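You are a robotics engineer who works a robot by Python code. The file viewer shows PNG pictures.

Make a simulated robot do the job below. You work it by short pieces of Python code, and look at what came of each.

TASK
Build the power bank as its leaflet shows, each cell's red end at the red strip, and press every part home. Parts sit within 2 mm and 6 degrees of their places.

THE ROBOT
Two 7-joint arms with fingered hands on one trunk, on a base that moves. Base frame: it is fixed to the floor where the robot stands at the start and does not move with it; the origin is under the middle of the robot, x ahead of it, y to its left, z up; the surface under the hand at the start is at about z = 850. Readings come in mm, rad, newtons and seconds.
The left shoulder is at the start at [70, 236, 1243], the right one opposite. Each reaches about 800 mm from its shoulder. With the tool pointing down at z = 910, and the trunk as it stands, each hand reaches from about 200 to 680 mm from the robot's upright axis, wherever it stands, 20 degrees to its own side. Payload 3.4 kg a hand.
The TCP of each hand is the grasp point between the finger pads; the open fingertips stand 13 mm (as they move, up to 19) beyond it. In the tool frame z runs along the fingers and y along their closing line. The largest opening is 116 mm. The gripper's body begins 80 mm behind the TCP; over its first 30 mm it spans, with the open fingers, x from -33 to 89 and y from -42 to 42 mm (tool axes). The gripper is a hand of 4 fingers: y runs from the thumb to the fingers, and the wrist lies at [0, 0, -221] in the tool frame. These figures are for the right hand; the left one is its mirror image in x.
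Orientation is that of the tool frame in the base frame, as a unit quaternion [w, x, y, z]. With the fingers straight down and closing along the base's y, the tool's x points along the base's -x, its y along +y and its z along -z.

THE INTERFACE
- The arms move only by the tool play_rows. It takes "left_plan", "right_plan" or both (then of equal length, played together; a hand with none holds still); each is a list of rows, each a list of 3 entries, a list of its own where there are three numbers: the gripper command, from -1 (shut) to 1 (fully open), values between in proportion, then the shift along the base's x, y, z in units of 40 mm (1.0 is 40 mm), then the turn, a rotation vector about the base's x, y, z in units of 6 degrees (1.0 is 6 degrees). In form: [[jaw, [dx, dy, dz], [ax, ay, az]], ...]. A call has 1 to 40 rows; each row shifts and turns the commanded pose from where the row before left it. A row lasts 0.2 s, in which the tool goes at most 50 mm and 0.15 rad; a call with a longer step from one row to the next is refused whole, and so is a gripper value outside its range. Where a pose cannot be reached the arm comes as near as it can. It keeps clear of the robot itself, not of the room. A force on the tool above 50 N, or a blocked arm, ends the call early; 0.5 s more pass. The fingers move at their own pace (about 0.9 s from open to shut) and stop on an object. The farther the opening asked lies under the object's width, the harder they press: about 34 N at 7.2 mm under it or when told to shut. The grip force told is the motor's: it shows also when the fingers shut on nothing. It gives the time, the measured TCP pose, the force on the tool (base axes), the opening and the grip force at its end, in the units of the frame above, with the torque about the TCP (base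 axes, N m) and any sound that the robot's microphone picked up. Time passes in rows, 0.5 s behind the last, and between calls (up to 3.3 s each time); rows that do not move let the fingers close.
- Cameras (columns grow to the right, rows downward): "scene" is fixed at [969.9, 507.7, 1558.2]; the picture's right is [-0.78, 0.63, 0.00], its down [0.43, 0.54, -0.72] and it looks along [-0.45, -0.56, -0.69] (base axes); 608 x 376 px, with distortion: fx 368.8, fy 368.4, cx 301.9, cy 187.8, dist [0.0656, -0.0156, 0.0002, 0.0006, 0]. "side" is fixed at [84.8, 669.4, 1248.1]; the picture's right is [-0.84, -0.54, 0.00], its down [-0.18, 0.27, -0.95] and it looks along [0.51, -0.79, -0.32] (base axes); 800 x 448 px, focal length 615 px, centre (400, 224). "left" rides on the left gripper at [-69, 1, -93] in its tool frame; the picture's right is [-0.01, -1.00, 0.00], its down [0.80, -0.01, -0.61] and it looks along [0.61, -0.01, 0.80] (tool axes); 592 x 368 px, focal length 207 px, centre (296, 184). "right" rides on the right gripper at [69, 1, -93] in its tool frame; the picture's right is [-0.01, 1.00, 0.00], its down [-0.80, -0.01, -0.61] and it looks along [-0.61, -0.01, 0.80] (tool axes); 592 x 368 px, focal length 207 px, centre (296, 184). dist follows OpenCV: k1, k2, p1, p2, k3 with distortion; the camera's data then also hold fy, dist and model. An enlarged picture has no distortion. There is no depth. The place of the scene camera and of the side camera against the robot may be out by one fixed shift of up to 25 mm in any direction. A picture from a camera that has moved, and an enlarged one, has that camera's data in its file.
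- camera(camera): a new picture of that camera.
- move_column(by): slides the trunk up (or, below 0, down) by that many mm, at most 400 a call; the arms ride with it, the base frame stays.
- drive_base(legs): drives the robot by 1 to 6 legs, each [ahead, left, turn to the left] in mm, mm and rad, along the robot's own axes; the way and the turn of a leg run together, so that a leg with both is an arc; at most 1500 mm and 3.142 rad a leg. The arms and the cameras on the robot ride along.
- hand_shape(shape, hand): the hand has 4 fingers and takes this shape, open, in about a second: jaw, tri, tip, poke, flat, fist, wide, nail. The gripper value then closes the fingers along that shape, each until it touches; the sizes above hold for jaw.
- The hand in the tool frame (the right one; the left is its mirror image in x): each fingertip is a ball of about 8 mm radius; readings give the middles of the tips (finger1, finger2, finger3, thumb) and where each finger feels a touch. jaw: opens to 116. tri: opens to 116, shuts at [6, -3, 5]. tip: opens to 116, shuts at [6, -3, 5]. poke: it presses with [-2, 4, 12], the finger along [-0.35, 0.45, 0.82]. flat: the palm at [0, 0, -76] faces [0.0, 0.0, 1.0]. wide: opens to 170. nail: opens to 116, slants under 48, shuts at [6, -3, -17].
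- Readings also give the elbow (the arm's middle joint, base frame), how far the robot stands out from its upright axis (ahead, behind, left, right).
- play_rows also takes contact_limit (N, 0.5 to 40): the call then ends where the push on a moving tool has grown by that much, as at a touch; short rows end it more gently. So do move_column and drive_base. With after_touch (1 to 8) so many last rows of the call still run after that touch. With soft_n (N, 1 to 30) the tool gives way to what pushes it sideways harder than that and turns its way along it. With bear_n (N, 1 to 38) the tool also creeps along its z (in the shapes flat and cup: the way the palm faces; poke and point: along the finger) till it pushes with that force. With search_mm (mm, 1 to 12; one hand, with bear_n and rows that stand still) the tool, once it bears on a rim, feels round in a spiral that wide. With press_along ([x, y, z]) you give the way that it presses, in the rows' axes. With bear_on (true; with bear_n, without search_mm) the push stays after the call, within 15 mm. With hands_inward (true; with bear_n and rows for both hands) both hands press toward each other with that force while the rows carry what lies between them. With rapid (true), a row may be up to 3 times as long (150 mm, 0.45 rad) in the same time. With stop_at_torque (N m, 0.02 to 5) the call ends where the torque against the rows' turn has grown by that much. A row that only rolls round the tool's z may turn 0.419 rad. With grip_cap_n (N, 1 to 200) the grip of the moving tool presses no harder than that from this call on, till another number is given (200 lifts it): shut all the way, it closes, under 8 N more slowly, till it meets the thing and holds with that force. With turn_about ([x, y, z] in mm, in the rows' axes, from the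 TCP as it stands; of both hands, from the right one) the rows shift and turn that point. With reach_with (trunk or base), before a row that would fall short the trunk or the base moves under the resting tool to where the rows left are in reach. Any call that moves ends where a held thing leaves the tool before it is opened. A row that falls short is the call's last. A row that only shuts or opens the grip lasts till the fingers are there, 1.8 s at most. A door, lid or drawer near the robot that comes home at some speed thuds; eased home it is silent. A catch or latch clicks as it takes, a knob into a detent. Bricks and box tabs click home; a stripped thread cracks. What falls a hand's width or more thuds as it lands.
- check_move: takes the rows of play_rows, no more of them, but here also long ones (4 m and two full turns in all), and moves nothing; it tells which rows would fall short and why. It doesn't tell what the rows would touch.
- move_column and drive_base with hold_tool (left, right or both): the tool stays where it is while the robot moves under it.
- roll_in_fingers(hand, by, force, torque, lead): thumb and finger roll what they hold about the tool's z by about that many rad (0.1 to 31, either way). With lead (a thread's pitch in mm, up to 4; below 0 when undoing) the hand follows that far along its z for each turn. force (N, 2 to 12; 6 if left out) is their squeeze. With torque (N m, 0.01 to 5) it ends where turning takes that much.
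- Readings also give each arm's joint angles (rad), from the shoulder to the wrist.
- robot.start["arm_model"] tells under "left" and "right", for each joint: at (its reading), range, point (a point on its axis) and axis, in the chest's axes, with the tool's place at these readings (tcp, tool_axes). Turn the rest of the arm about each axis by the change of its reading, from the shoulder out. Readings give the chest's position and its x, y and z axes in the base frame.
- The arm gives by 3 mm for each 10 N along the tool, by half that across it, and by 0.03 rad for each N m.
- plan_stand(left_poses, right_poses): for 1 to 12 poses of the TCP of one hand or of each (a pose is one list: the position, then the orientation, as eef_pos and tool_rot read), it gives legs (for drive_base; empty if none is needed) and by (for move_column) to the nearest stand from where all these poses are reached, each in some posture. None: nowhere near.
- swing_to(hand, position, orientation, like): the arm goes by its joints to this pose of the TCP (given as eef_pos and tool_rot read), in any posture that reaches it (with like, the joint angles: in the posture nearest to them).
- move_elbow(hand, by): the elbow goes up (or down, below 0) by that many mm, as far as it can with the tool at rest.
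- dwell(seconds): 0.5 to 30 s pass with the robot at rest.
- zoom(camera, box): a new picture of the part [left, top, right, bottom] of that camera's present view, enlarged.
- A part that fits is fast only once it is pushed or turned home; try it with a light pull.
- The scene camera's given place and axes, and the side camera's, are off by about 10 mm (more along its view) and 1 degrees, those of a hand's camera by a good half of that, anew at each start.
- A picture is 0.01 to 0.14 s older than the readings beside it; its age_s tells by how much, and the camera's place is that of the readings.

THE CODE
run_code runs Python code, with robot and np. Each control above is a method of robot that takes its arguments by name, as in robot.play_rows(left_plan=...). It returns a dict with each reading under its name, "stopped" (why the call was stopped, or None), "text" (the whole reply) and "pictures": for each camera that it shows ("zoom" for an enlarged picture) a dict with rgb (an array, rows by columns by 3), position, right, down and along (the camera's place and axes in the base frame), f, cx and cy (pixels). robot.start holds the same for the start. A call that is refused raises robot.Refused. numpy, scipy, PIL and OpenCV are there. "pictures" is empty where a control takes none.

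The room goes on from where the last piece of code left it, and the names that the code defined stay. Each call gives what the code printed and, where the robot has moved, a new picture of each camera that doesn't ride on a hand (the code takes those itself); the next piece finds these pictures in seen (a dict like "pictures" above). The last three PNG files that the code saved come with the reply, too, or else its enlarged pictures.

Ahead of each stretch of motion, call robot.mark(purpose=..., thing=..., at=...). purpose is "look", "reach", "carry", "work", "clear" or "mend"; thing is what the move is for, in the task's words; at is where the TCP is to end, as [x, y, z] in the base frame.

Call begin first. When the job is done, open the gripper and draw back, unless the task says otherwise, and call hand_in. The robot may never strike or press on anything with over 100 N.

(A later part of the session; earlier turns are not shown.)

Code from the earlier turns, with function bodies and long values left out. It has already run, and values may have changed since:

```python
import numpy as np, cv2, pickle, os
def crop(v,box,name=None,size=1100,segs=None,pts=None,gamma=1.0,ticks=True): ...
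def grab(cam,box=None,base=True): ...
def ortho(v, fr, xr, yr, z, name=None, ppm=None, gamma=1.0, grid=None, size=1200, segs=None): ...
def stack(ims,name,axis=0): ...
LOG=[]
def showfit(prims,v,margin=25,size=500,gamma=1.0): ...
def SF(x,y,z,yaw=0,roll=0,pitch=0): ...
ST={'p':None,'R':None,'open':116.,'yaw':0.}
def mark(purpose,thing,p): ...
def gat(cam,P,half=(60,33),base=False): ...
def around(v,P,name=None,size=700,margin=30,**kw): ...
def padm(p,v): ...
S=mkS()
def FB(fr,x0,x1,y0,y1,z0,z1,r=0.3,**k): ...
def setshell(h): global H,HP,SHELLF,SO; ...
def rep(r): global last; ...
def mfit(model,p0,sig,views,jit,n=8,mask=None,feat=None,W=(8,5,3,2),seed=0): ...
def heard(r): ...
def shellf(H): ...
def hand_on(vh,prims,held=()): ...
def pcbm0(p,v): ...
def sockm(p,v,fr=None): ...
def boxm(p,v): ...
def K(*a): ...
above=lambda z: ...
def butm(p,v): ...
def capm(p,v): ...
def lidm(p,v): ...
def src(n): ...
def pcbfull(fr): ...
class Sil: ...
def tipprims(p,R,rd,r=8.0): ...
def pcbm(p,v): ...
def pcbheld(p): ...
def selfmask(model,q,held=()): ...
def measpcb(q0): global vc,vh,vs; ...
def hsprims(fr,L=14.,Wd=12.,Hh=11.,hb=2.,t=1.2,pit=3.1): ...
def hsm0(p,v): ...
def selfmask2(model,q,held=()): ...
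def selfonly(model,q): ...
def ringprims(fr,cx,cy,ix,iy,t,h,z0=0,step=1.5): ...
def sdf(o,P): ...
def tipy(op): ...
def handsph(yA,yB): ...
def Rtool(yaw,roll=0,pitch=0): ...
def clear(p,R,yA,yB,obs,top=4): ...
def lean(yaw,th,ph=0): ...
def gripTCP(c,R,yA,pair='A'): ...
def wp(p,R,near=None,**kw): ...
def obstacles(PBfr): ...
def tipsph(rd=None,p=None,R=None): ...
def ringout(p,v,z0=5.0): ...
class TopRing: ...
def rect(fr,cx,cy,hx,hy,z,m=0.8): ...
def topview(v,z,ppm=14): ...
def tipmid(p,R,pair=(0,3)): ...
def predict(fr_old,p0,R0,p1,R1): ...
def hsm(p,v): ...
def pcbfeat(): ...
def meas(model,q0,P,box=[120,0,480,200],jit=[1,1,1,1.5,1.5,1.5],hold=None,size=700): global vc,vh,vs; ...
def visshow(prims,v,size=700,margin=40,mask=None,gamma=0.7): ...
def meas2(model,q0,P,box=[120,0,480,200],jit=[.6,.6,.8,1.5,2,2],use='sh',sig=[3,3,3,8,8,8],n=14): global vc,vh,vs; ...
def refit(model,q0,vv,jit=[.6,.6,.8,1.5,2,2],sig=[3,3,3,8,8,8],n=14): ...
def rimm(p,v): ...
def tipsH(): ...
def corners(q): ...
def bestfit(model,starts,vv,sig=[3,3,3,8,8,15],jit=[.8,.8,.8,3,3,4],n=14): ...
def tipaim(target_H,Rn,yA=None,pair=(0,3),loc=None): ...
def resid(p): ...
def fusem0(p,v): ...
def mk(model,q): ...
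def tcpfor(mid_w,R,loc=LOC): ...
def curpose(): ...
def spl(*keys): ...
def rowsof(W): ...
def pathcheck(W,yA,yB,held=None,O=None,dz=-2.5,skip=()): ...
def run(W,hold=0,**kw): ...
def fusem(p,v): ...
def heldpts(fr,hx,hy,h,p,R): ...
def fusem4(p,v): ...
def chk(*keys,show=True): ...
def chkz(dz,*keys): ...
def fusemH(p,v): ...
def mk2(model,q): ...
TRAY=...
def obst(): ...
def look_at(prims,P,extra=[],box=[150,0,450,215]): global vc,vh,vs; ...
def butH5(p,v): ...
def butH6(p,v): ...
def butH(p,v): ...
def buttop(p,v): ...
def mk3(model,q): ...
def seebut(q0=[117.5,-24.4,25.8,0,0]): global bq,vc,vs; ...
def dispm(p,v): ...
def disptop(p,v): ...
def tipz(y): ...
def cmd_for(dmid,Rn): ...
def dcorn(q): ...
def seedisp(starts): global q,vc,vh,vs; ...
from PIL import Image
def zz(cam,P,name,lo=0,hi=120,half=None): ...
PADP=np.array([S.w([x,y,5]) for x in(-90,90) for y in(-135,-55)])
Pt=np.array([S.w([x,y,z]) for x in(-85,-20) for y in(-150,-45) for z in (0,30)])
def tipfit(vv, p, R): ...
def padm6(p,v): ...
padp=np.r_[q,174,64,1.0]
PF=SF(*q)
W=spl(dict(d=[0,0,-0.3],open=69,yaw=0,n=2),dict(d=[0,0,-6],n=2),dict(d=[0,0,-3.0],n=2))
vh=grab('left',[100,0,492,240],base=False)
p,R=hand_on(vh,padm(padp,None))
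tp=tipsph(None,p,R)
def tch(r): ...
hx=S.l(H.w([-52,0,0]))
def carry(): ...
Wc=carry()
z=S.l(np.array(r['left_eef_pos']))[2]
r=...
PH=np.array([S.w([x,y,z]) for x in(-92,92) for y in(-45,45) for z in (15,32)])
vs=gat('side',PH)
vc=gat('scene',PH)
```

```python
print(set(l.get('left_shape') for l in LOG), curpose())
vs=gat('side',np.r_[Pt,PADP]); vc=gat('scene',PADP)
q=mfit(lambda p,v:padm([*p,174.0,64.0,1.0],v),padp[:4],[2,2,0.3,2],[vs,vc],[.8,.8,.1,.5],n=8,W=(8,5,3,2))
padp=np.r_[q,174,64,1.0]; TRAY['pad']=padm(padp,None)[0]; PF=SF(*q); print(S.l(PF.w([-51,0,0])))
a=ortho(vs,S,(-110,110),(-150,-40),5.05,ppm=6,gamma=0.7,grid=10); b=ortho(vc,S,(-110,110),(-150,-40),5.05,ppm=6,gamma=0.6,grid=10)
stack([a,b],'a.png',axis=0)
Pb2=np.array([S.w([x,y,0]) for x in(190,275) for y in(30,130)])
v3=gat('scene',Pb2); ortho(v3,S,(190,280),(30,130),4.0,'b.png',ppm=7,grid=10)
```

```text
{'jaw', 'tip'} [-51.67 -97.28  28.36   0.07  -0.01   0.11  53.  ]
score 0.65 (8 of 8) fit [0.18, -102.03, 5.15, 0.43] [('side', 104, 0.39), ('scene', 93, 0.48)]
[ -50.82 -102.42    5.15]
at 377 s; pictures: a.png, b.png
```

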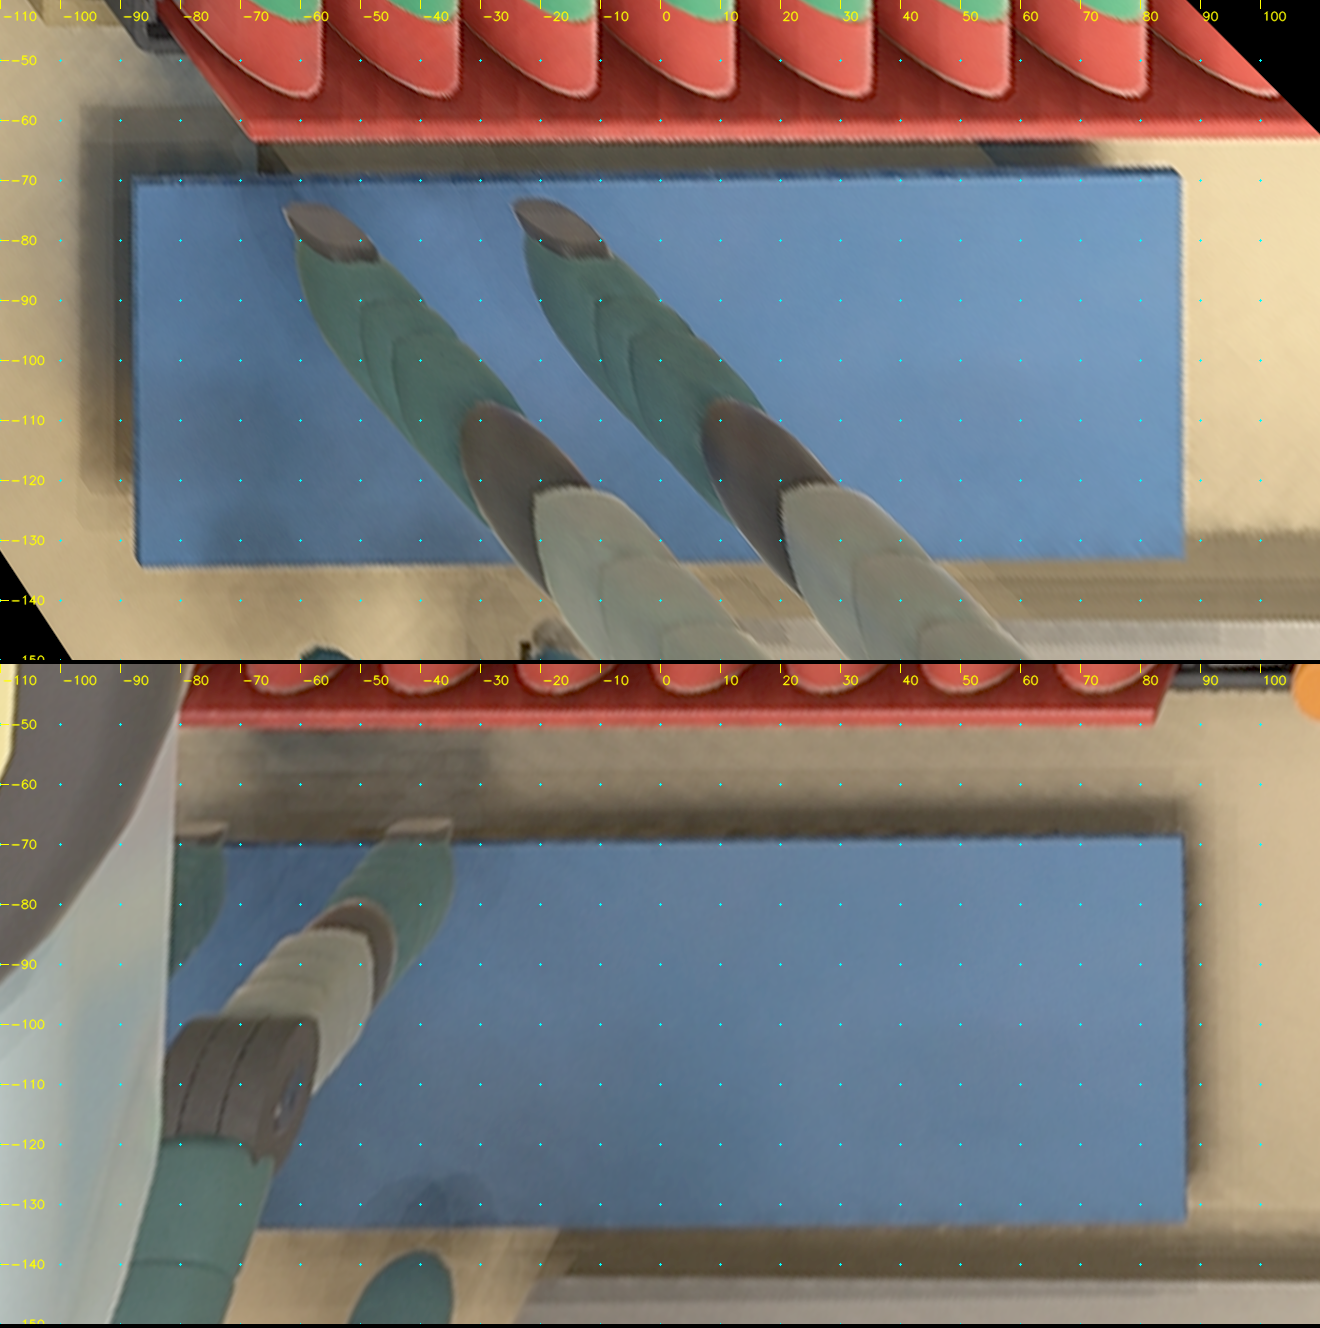

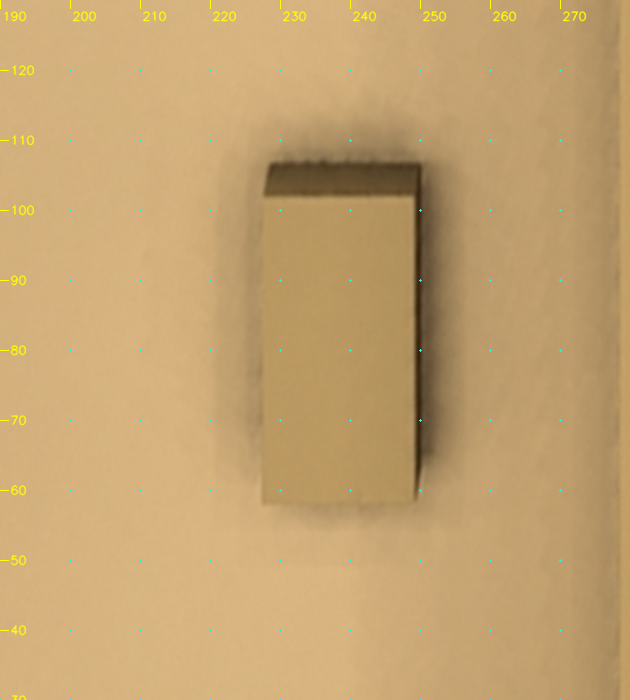

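```python
a=ortho(vs,S,(-75,-40),(-90,-66),-2.45,ppm=18,gamma=0.55,grid=5); b=ortho(vs,S,(45,80),(-90,-62),-2.45,ppm=18,gamma=0.55,grid=5)
stack([a,b],'a.png',axis=1)
cam=S.l(vs.p0); print('cam',cam, S.l(vc.p0))
for P in ([-58,-75,0],[58,-75,0]):
    d=np.array(P)-cam; print(d[:2]/-d[2])
ortho(vc,S,(-75,95),(-85,-55),-2.45,'b.png',ppm=8,gamma=0.45,grid=5)
```

```text
cam [-574.74  616.55  388.76] [324.87 600.96 698.86]
[ 1.33 -1.78]
[ 1.63 -1.78]
at 377 s; pictures: a.png, b.png
```

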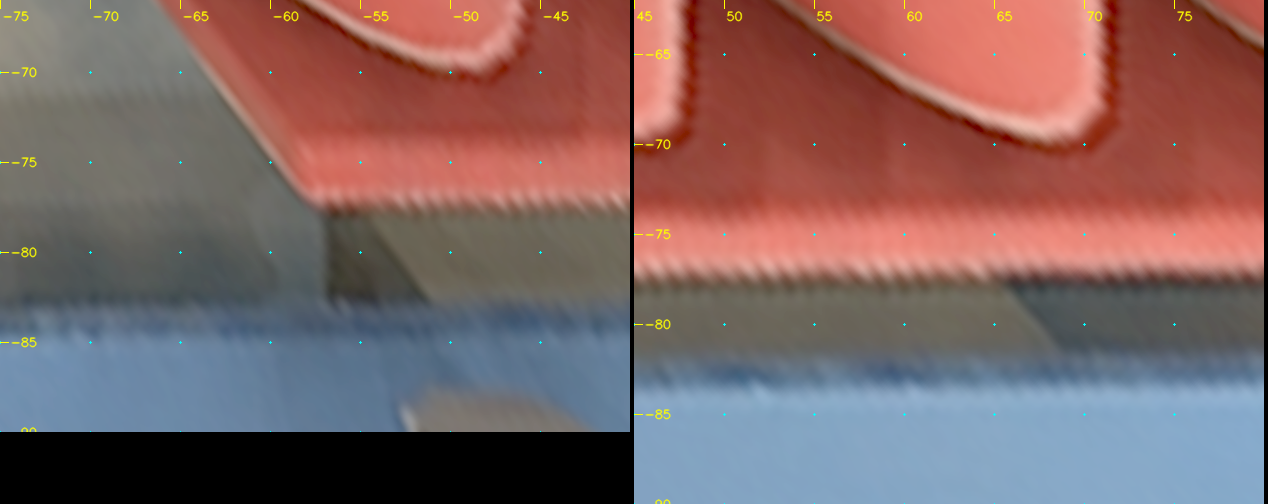

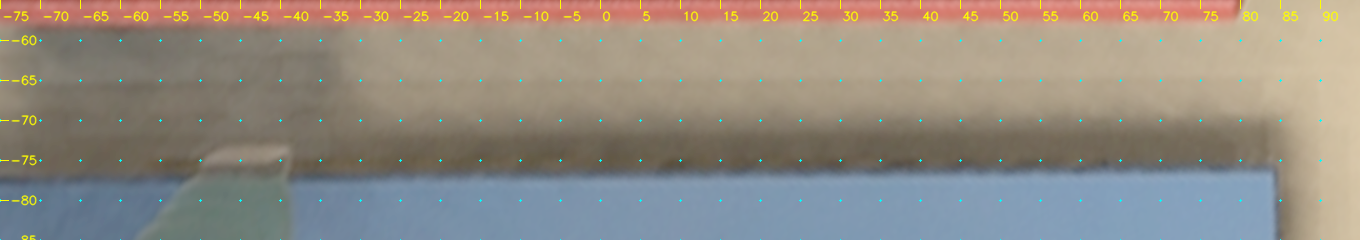

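```python
TRAY['padblock']=FB(S,-57,62.6,-104.7,-74.7,-2.45,4.1)
mark('mend','blue pad',[-51,-102.4,46])
r=run(spl(dict(p=[-51.5,-102.4,46],n=3)))
r=robot.hand_shape(shape='nail',hand='left'); rep(r); ST['open']=116; print(np.round(r['left_fingertips'],1).tolist())
r=run(spl(dict(p=[-51.5,-102.4,34],open=54,n=4))); print(np.round(r['left_fingertips'],1).tolist())
vh=grab('left',[100,40,492,300],base=False); vh.read=last
Pt2=np.array([S.w([x,y,z]) for x in(-85,-20) for y in(-150,-55) for z in (5,70)])
vs=gat('side',np.r_[Pt2,PADP]); vc=gat('scene',np.r_[Pt2,PADP])
around(vs,Pt2,'a.png',size=1300,margin=5,gamma=0.7); crop(vh,[100*6,40*6,492*6,300*6],'b.png',size=1300)
```

```text
t 378.2 [ -51.4 -102.3   44.8] yrp [0.1 0.  0. ] F [-0.6  0.3 -0.2] M [ 0.02  0.   -0.01] open 52.3 grip 0.0  
   rows 3 err [ 0.15  0.1  -1.24]
t 379.1 [ -51.3 -102.2   44.8] yrp [0.1 0.  0. ] F [-0.2 -0.4 -0.6] M [-0.    0.03  0.  ] open 114.1 grip 0.1  
[[-18.7, 61.9, 6.0], [18.9, 62.6, 6.2], [18.7, -62.8, 4.1], [-18.6, -65.6, 5.0]]
t 380.6 [ -51.7 -103.8   33. ] yrp [0.1 0.  0. ] F [-0.8 -0.8  0.8] M [-0.02 -0.   -0.02] open 58.4 grip 2.7  
   rows 4 err [-0.22 -1.38 -1.04]
[[-19.0, 35.5, -6.1], [18.4, 36.1, -6.0], [19.3, -36.9, -6.0], [-18.5, -36.3, -8.2]]
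at 381 s; pictures: scene, side, a.png, b.png
```

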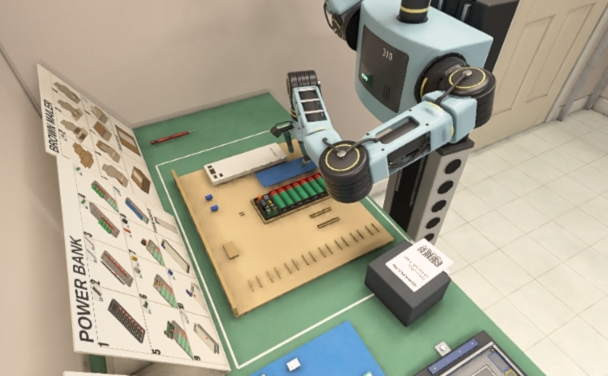

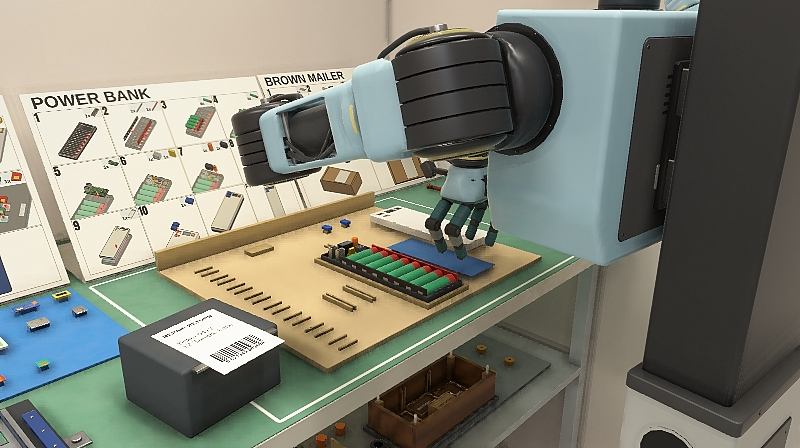

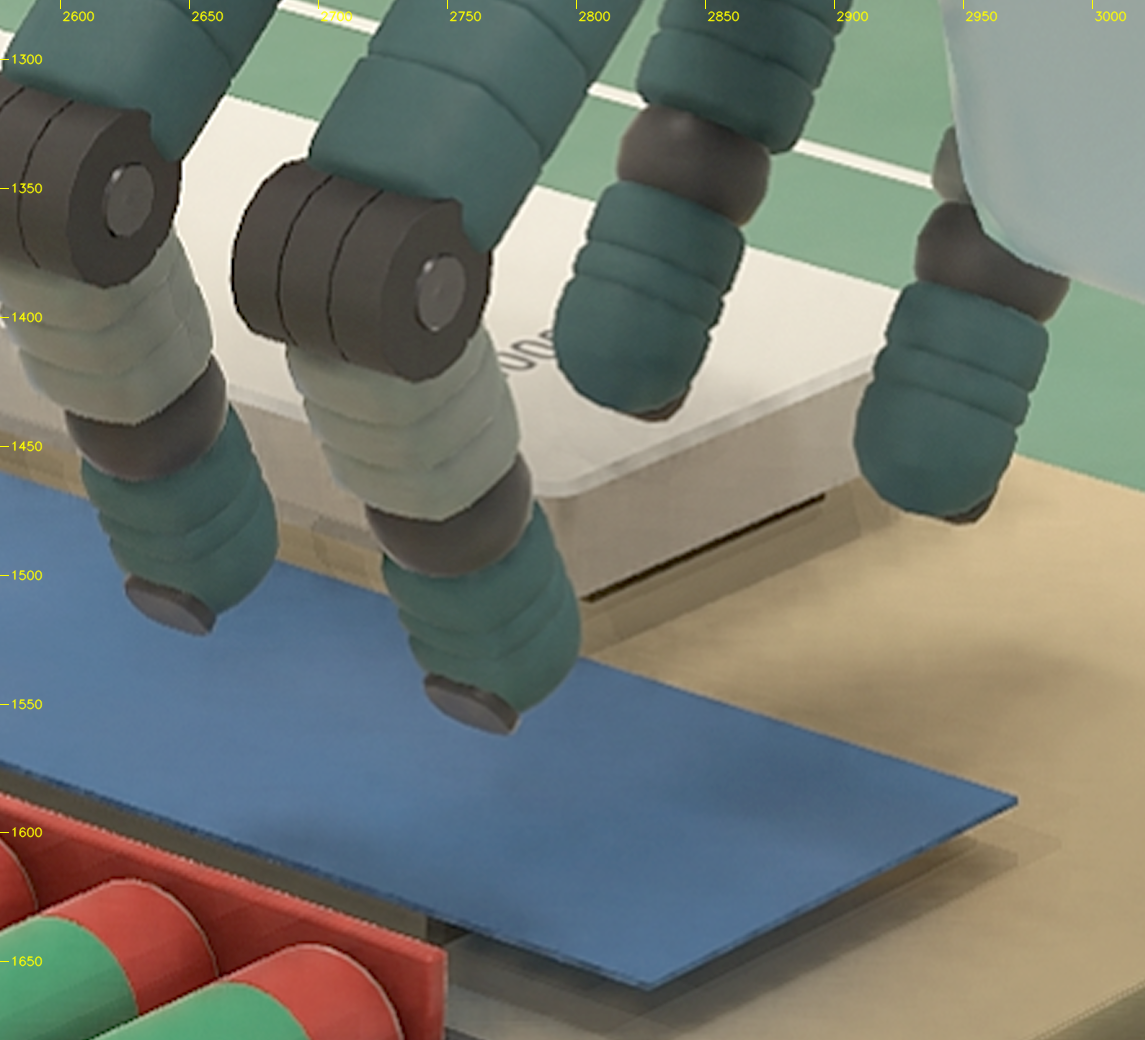

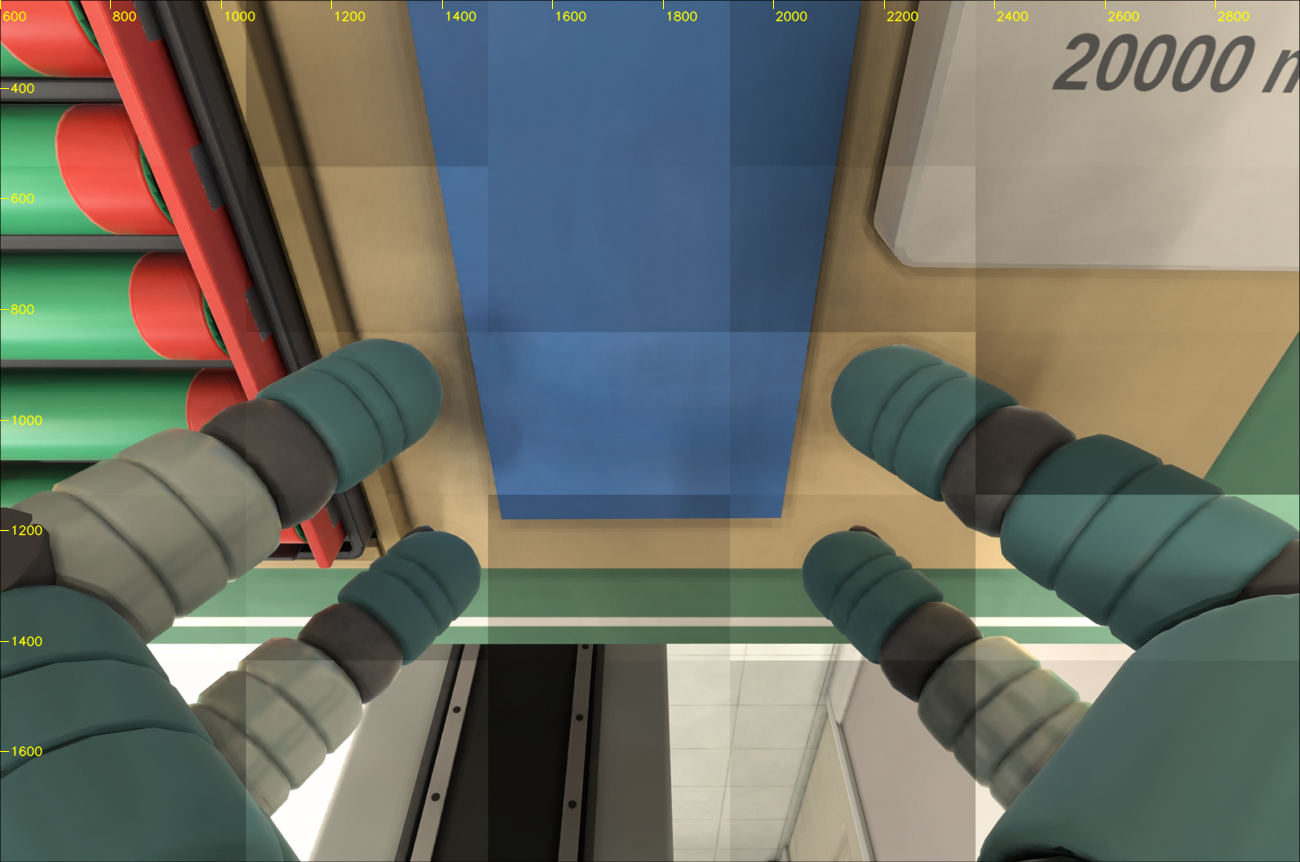

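```python
r=robot.camera(camera='left'); print([k for k in r.keys()]); print(r['text'][:900])
vh=grab('left',[100,40,492,300],base=False); vh.read=last
p,R=hand_on(vh,padm(padp,None)); print(PF.l(p),[np.round(S.l(p+R@np.array(t)),1) for t in last['left_fingertips']])
T=np.array([p+R@np.array(t) for t in last['left_fingertips']])
ims=[around(vs,T[i],size=520,margin=50,gamma=0.7) for i in range(4)]
stack([stack(ims[:2],'a.png',axis=1) or Image.open('a.png').copy(),stack(ims[2:],'a.png',axis=1) or Image.open('a.png').copy()],'a.png')
ims=[around(vc,T[i],size=520,margin=35,gamma=0.7) for i in (0,3)]; stack(ims,'b.png',axis=1)
```

```text
['stopped', 'text', 'taken', 'pictures']
taken
   locate n 55 med 0.04 in1.5 1.00 extra [ 0.   -0.03  0.04] [-0.43  1.24  0.58] sd [0.17 0.15 0.11]
   true [ -51.56 -103.05   32.82] yaw 0.08 roll -0.03 pitch 0.12
   scores [0.99, 0.99, 0.99, 0.98, 0.46] true-cmd [-0.06 -0.65 -1.18]
[-51.74  -0.62  27.67] [array([-32.6, -67.5,  38.9]), array([-70. , -67. ,  38.8]), array([ -70.8, -140. ,   38.9]), array([ -33. , -139.3,   41. ])]
Traceback (most recent call last):
  File "code243", line 6, in <module>
    stack([stack(ims[:2],'a.png',axis=1) or Image.open('a.png').copy(),stack(ims[2:],'a.png',axis=1) or Image.open('a.png').copy()],'a.png')
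           ^^^^^^^^^^^^^^^^^^^^^^^^^^^^^^^^^^^^^^^^^^^^^^^^^^^^^^^^^^^
ValueError: The truth value of an array with more than one element is ambiguous. Use a.any() or a.all()
at 381 s; pictures: a.png
```

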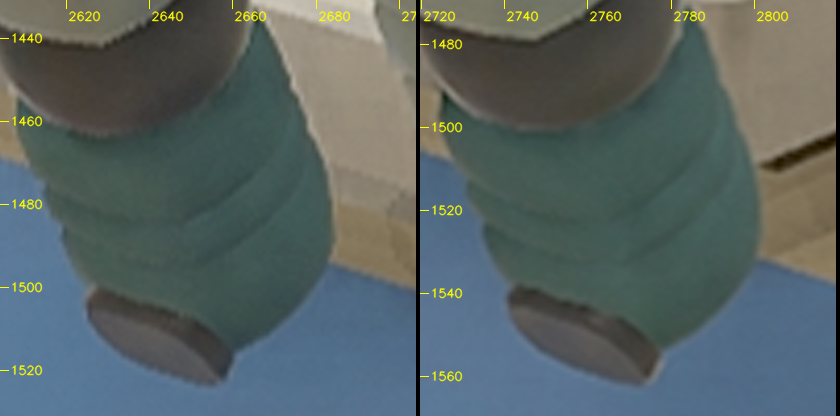

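```python
tp=tipsph(None,p,R)
stack([showfit(tp,vs,size=1100,margin=30,gamma=.8)],'a.png'); stack([showfit(tp,vh,size=1100,margin=60,gamma=.8)],'b.png')
print(robot.check_move(left_plan=[[51/58-1,[0,0,0],[0,0,0]]])['text'])
```

```text
every row is in reach
left fingertips at the last pose, as now bent (base frame): [[508.0, -93.0, 899.0], [471.0, -86.0, 899.0], [459.0, -158.0, 899.0], [497.0, -164.0, 901.0]]
at 381 s; pictures: scene, side, a.png, b.png
```

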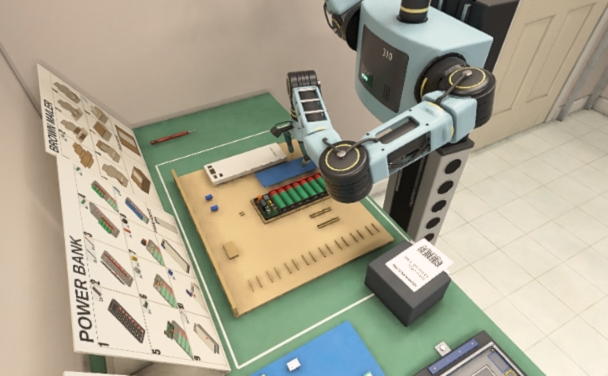

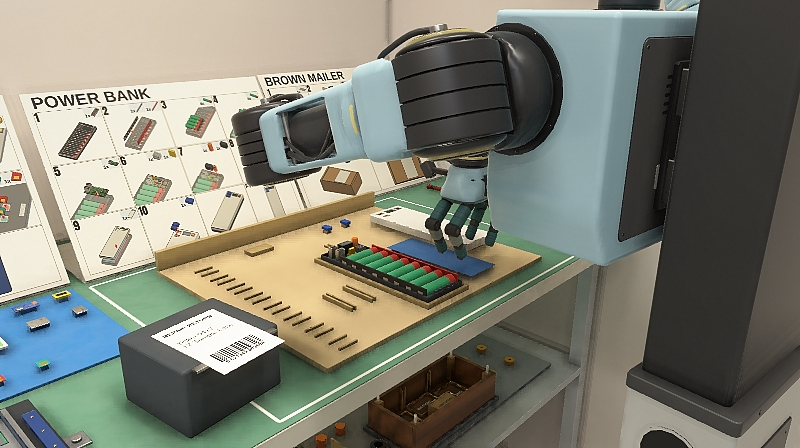

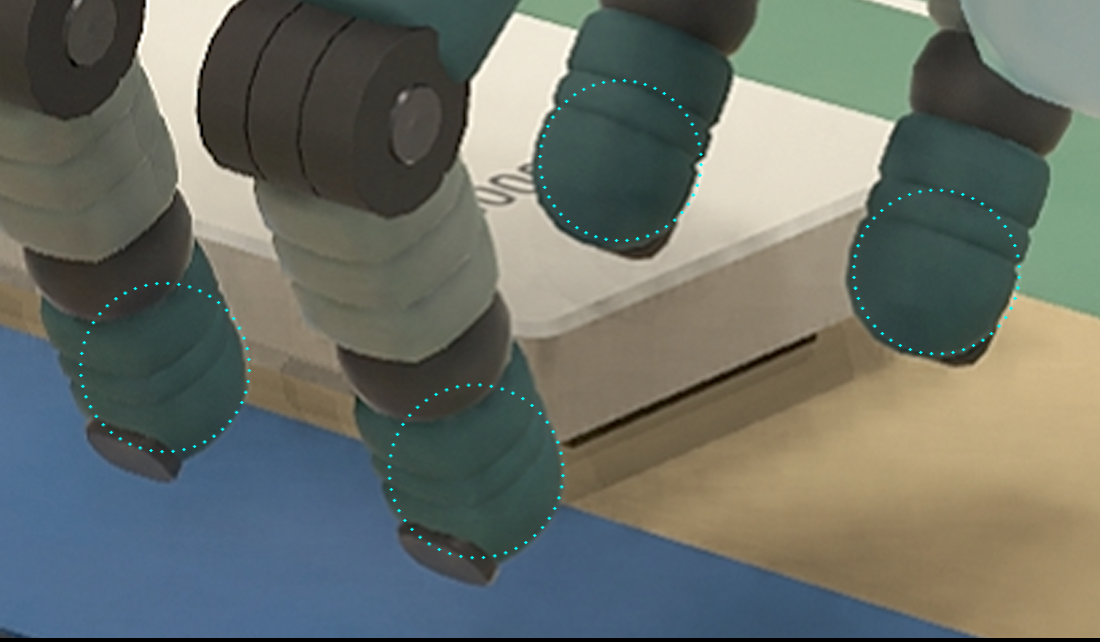

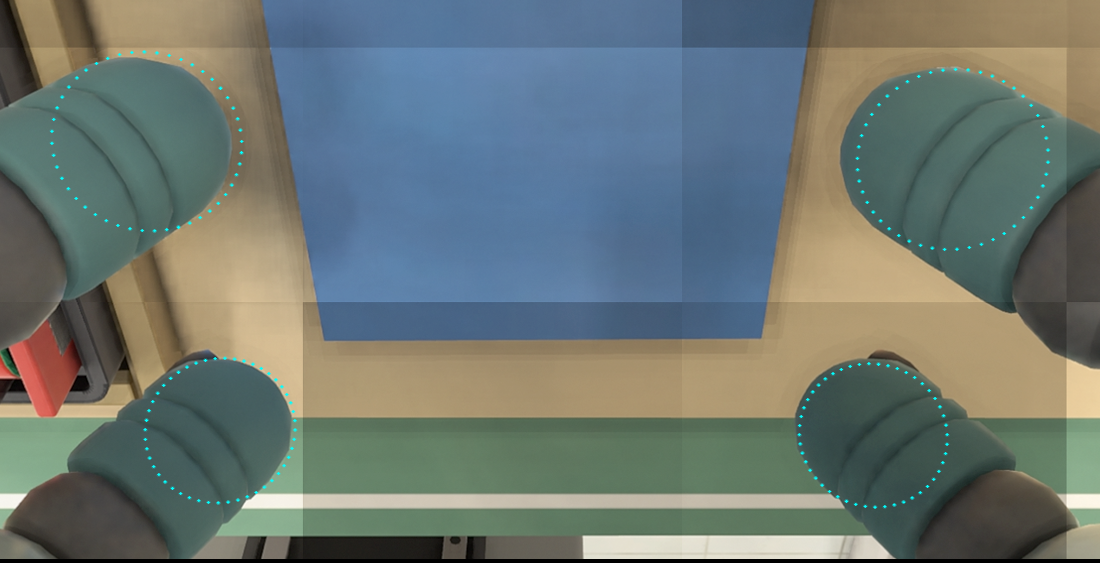

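```python
mark('mend','blue pad',[-53,-102.4,2])
r=run(spl(dict(p=[-53,-102.0,12.5],open=50,yaw=0.4,n=4)),hold=1,grip_cap_n=8); print(np.round(r['left_fingertips'],1).tolist(),tch(r))
def seepad():
    global vh,vs,p,R
    vh=grab('left',[100,40,492,270],base=False); vh.read=last
    vs=gat('side',np.r_[Pt,PADP])
    p,R=hand_on(vh,padm(padp,None)); print(PF.l(p),[np.round(PF.l(p+R@np.array(t)),1) for t in last['left_fingertips']])
    tp=tipsph(None,p,R)
    stack([showfit(tp+padm(padp,None),vs,size=1400,gamma=.8)],'a.png'); stack([showfit(tp,vh,size=1200,margin=60,gamma=.8)],'b.png')
seepad()
```

```text
t 382.0 [ -52.8 -102.3   11.4] yrp [0.1 0.  0. ] F [ 1.  -0.5 -0.2] M [0.02 0.   0.01] open 49.5 grip 0.0  
   rows 5 err [ 0.24 -0.33 -1.14]
[[-18.8, 29.9, -12.3], [18.9, 29.0, -11.6], [19.0, -29.9, -11.4], [-19.4, -30.1, -11.5]] []
   locate n 37 med 0.05 in1.5 1.00 extra [0.01 0.01 0.07] [-0.65  0.13  0.29] sd [0.16 0.14 0.11]
   true [ -53.24 -102.19   11.36] yaw 0.09 roll -0.05 pitch 0.11
   scores [0.99, 0.99, 0.99, 0.99, 0.47] true-cmd [-0.24 -0.19 -1.14]
[-53.41   0.24   6.21] [array([-34.4,  30. ,  18.5]), array([-72.1,  29.4,  17.8]), array([-72.6, -29.5,  17.7]), array([-34.2, -30. ,  17.7])]
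at 382 s; pictures: scene, side, a.png, b.png
```

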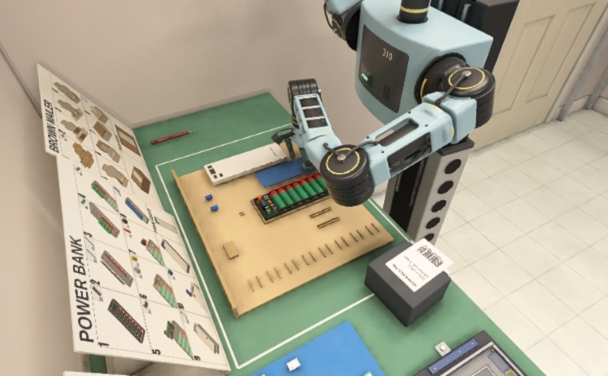

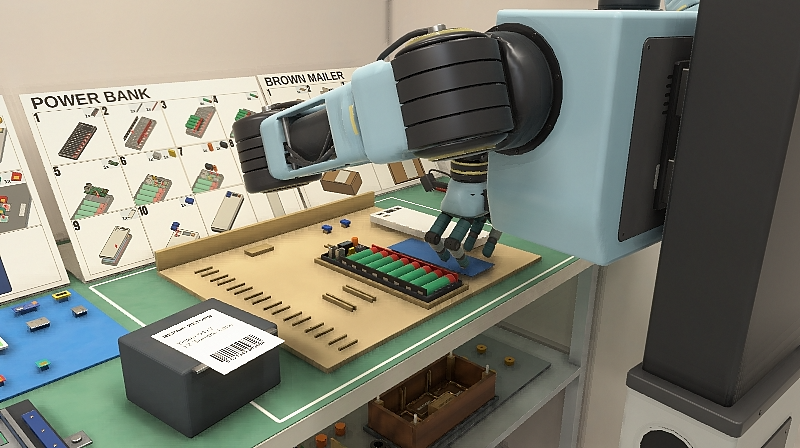

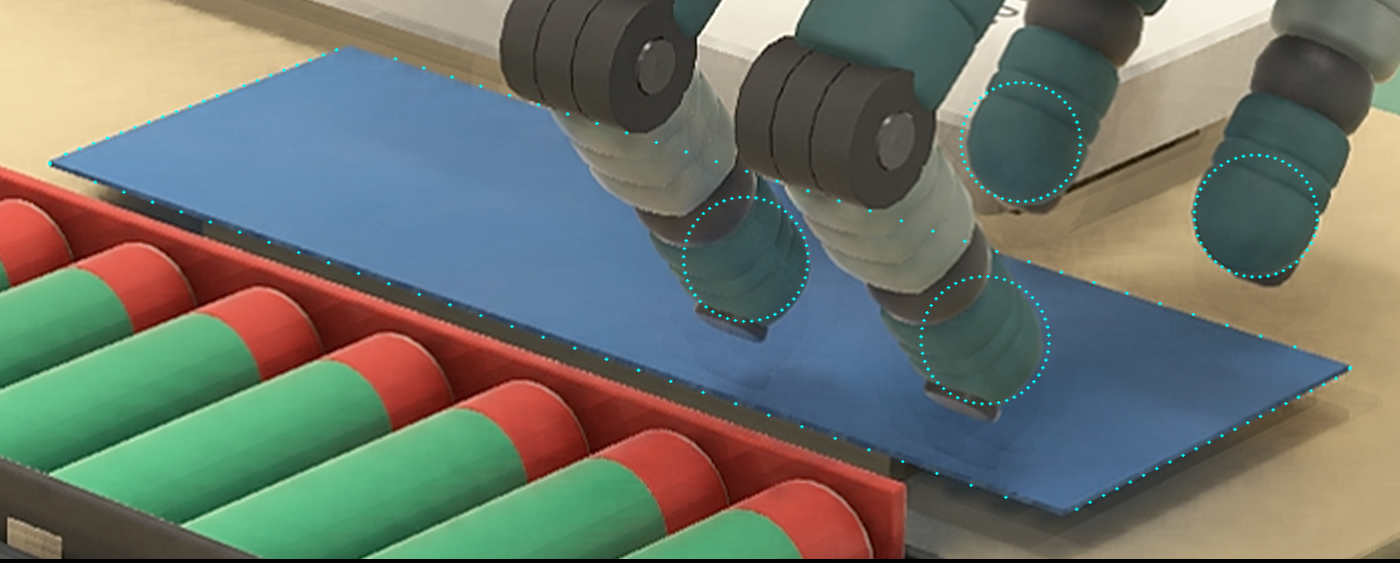

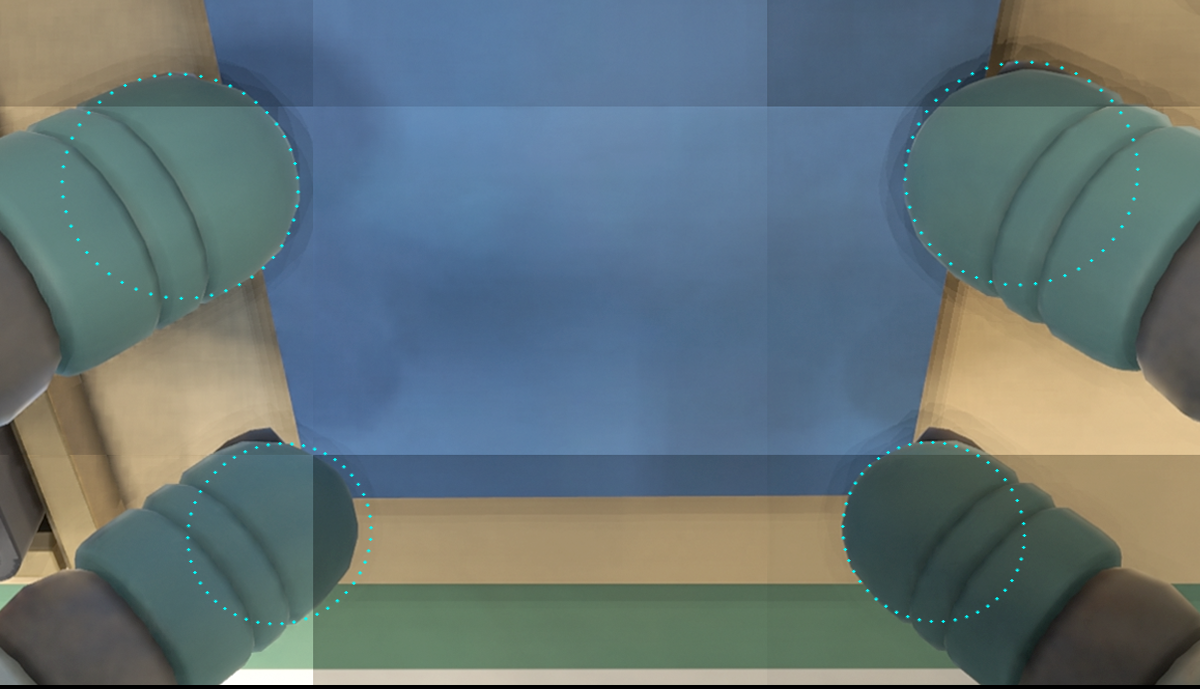

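```python
Frame=type(S); import copy
def prof(v,c,dx,name=None,ppm=26,gamma=0.5):
    f=copy.copy(S); f.o=c.copy(); f.R=np.c_[S.R[:,1],S.R[:,2],S.R[:,0]]
    return ortho(v,f,(-11,11),(-15,3),dx,name,ppm=ppm,gamma=gamma,grid=2)
T=np.array([p+R@np.array(t) for t in [[-18.8,29.9,-12],[18.9,29.9,-11.6],[19,-29.9,-11.6],[-19,-29.9,-11.8]]])
a=stack([prof(vs,T[0],-5.3),prof(vs,T[1],-5.3)],'a.png',axis=1)
b=stack([prof(vh,T[1],5.3),prof(vh,T[2],5.3)],'a.png',axis=1)
stack([a,b],'a.png')
```

```text
at 382 s; pictures: a.png
```

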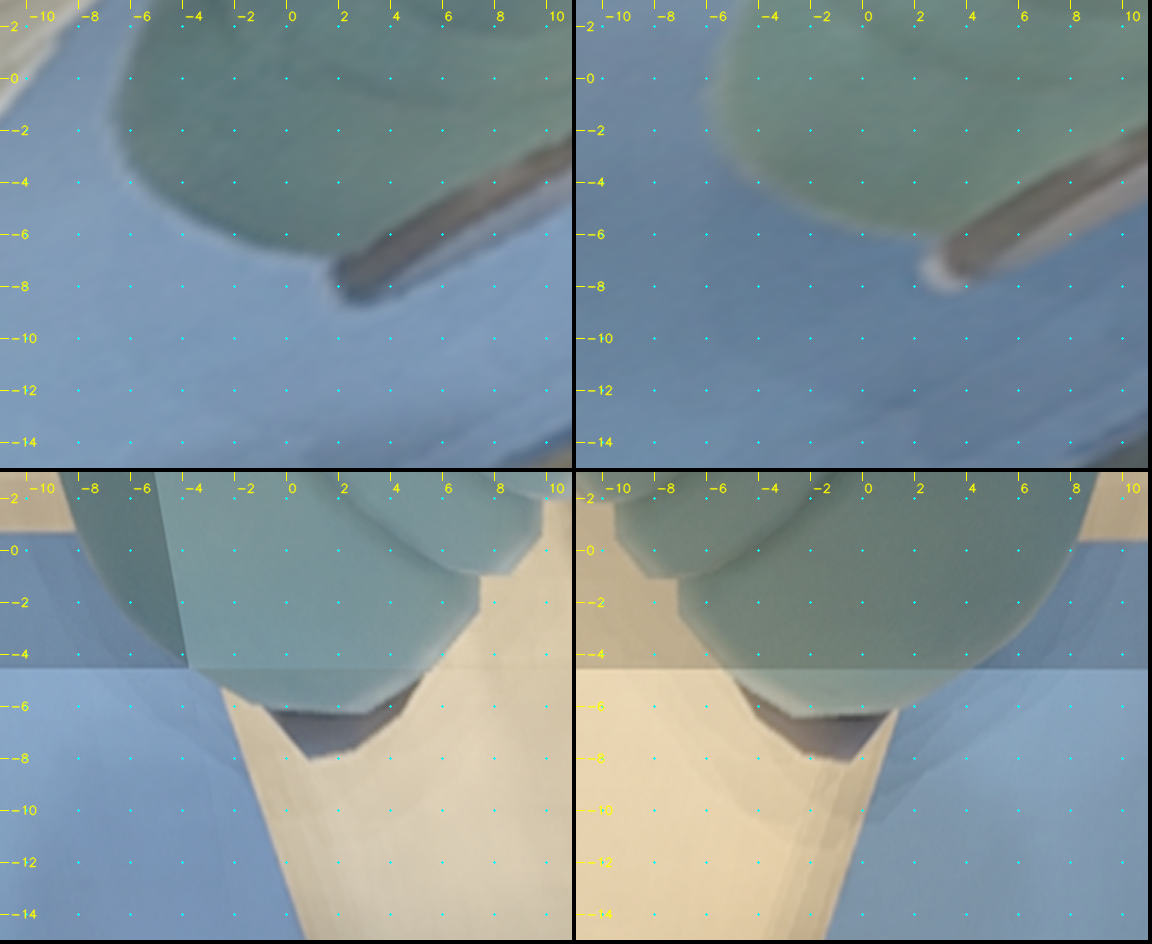

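```python
r=run(spl(dict(d=[0,-0.2,-2.5],open=57,n=2),dict(p=[-53,-102.2,3.0],n=4))); print(np.round(r['left_fingertips'],1).tolist(),tch(r))
seepad()
```

```text
t 383.6 [ -52.7 -103.1    3.8] yrp [0.5 0.1 0.2] F [-1.   0.2  3.3] M [-0.03 -0.05 -0.05] open 57.0 grip 0.1  
   rows 6 err [ 0.27 -0.93  0.76]
[[-19.1, 36.4, -8.7], [19.6, 36.0, -7.9], [19.1, -35.8, -7.8], [-18.3, -36.5, -8.3]] [[-19.5, 32.1, -1.8], [18.5, 32.6, -2.3], [18.9, -32.1, -2.2], [-18.8, -32.1, -1.9]]
   locate n 43 med 0.02 in1.5 1.00 extra [-0.   -0.05  0.44] [-0.56  1.02 -0.46] sd [0.19 0.14 0.1 ]
   true [ -52.77 -102.6     3.74] yaw 0.19 roll -0.12 pitch 0.06
   scores [0.99, 0.99, 0.98, 0.83, 0.55] true-cmd [ 0.23 -0.4   0.74]
[-52.95  -0.17  -1.41] [array([-33.7,  36.2,   7.2]), array([-72.4,  35.9,   6.4]), array([-72.2, -35.9,   6.5]), array([-34.8, -36.7,   6.9])]
at 384 s; pictures: scene, side, a.png, b.png
```

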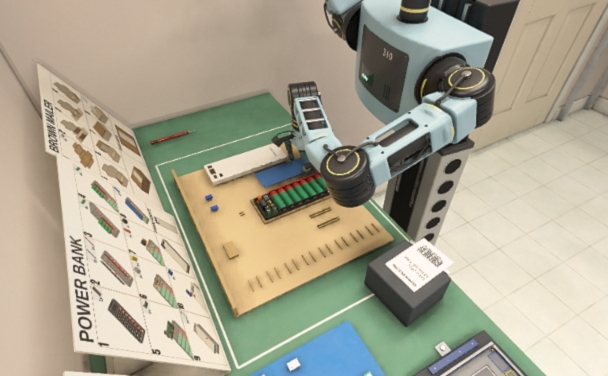

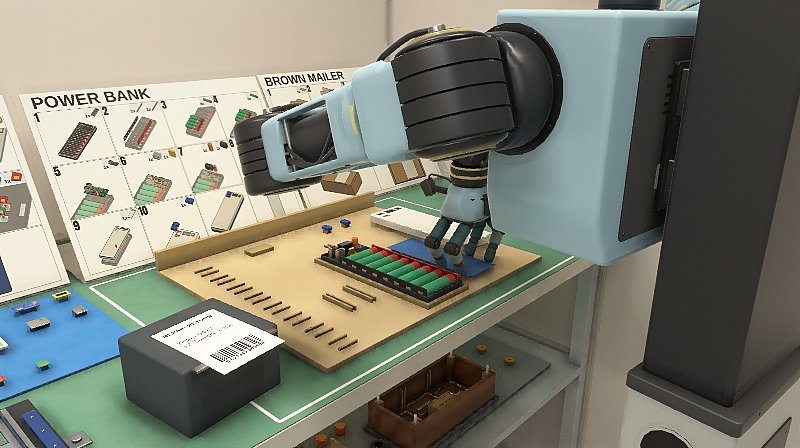

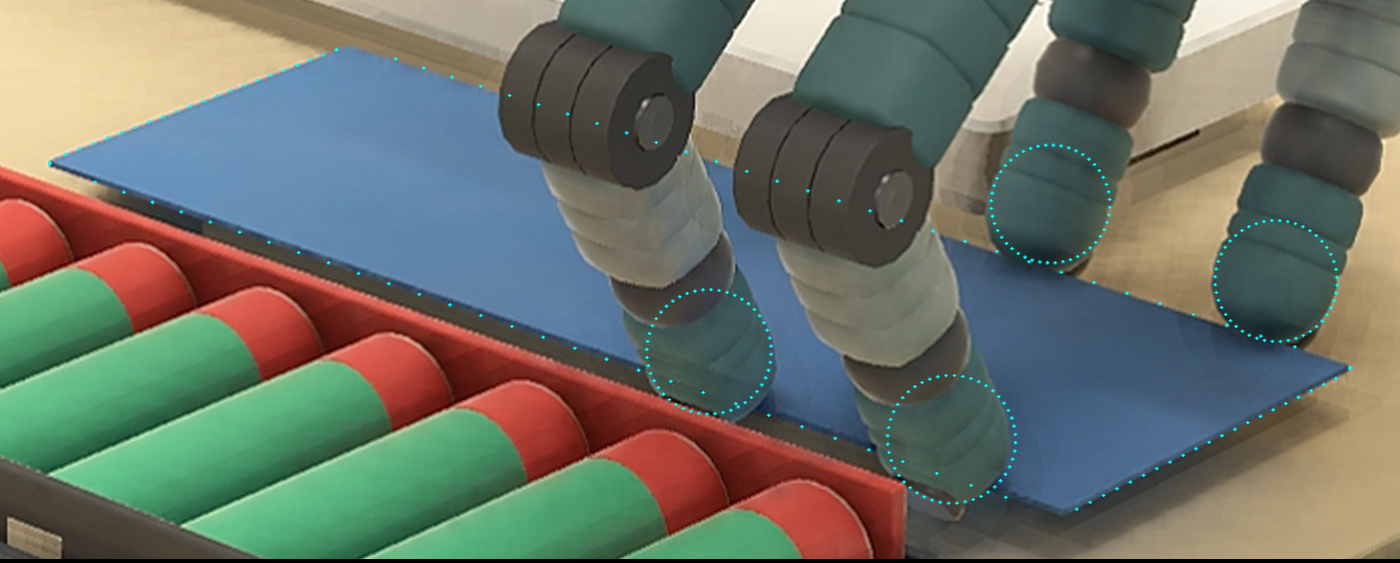

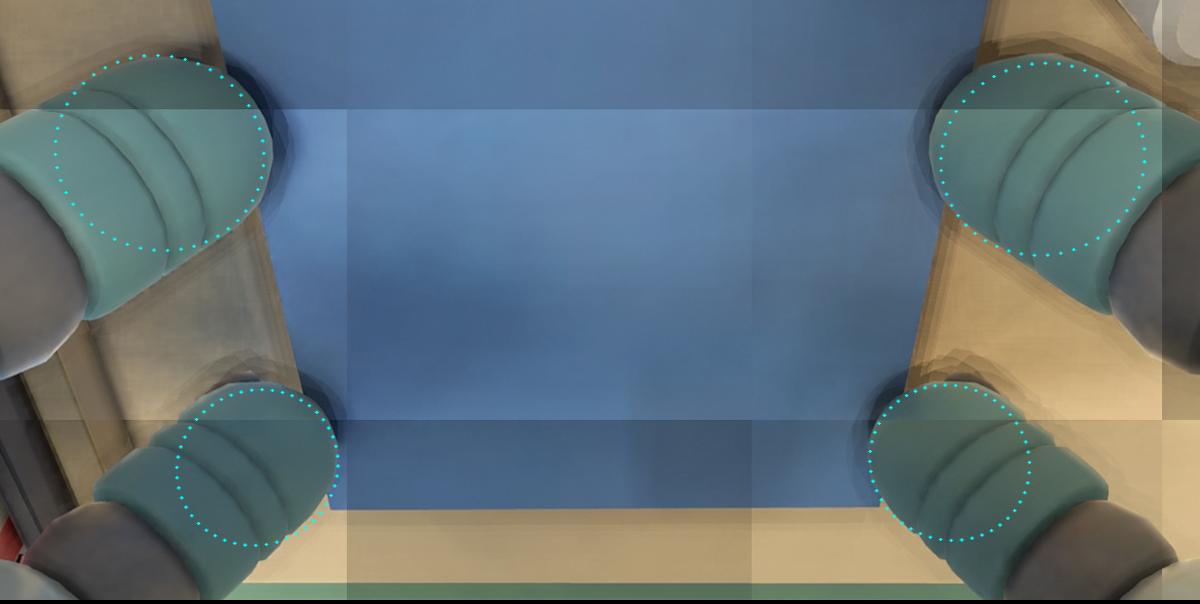

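```python
W=spl(dict(d=[0,0,-1.3],n=1),dict(d=[0,0,-1.2],open=53,n=1),dict(d=[0,0,-0.9],open=49,n=1),dict(open=44,n=1))
r=run(W,hold=1,grip_cap_n=9); print(np.round(r['left_fingertips'],1).tolist(),tch(r),heard(r))
seepad()
```

```text
t 384.8 [ -52.2 -102.9    2.7] yrp [0.6 0.2 0.1] F [-0.5  0.5 11.6] M [-0.03 -0.01 -0.01] open 52.2 grip 9.8  
   rows 5 err [ 0.84 -0.74  3.06]
[[-19.0, 30.1, -11.2], [19.6, 31.8, -11.0], [18.6, -31.3, -10.4], [-19.2, -30.8, -11.5]] [[-21.5, 30.8, -2.9], [15.7, 31.1, -3.0], [21.1, -31.1, -3.2], [-21.0, -32.2, -2.5]] []
   locate n 35 med 0.10 in1.5 1.00 extra [-0.02 -0.15  0.5 ] [-0.61  0.59  0.5 ] sd [0.23 0.15 0.11]
   true [ -53.08 -102.44    2.49] yaw 0.12 roll -0.02 pitch 0.04
   scores [0.99, 0.99, 0.85, 0.64, 0.43] true-cmd [-0.08 -0.24  2.89]
[-53.25  -0.01  -2.66] [array([-34.1,  30. ,   8.5]), array([-72.7,  31.9,   8.3]), array([-72. , -31.2,   7.8]), array([-34.2, -30.9,   8.8])]
at 385 s; pictures: scene, side, a.png, b.png
```

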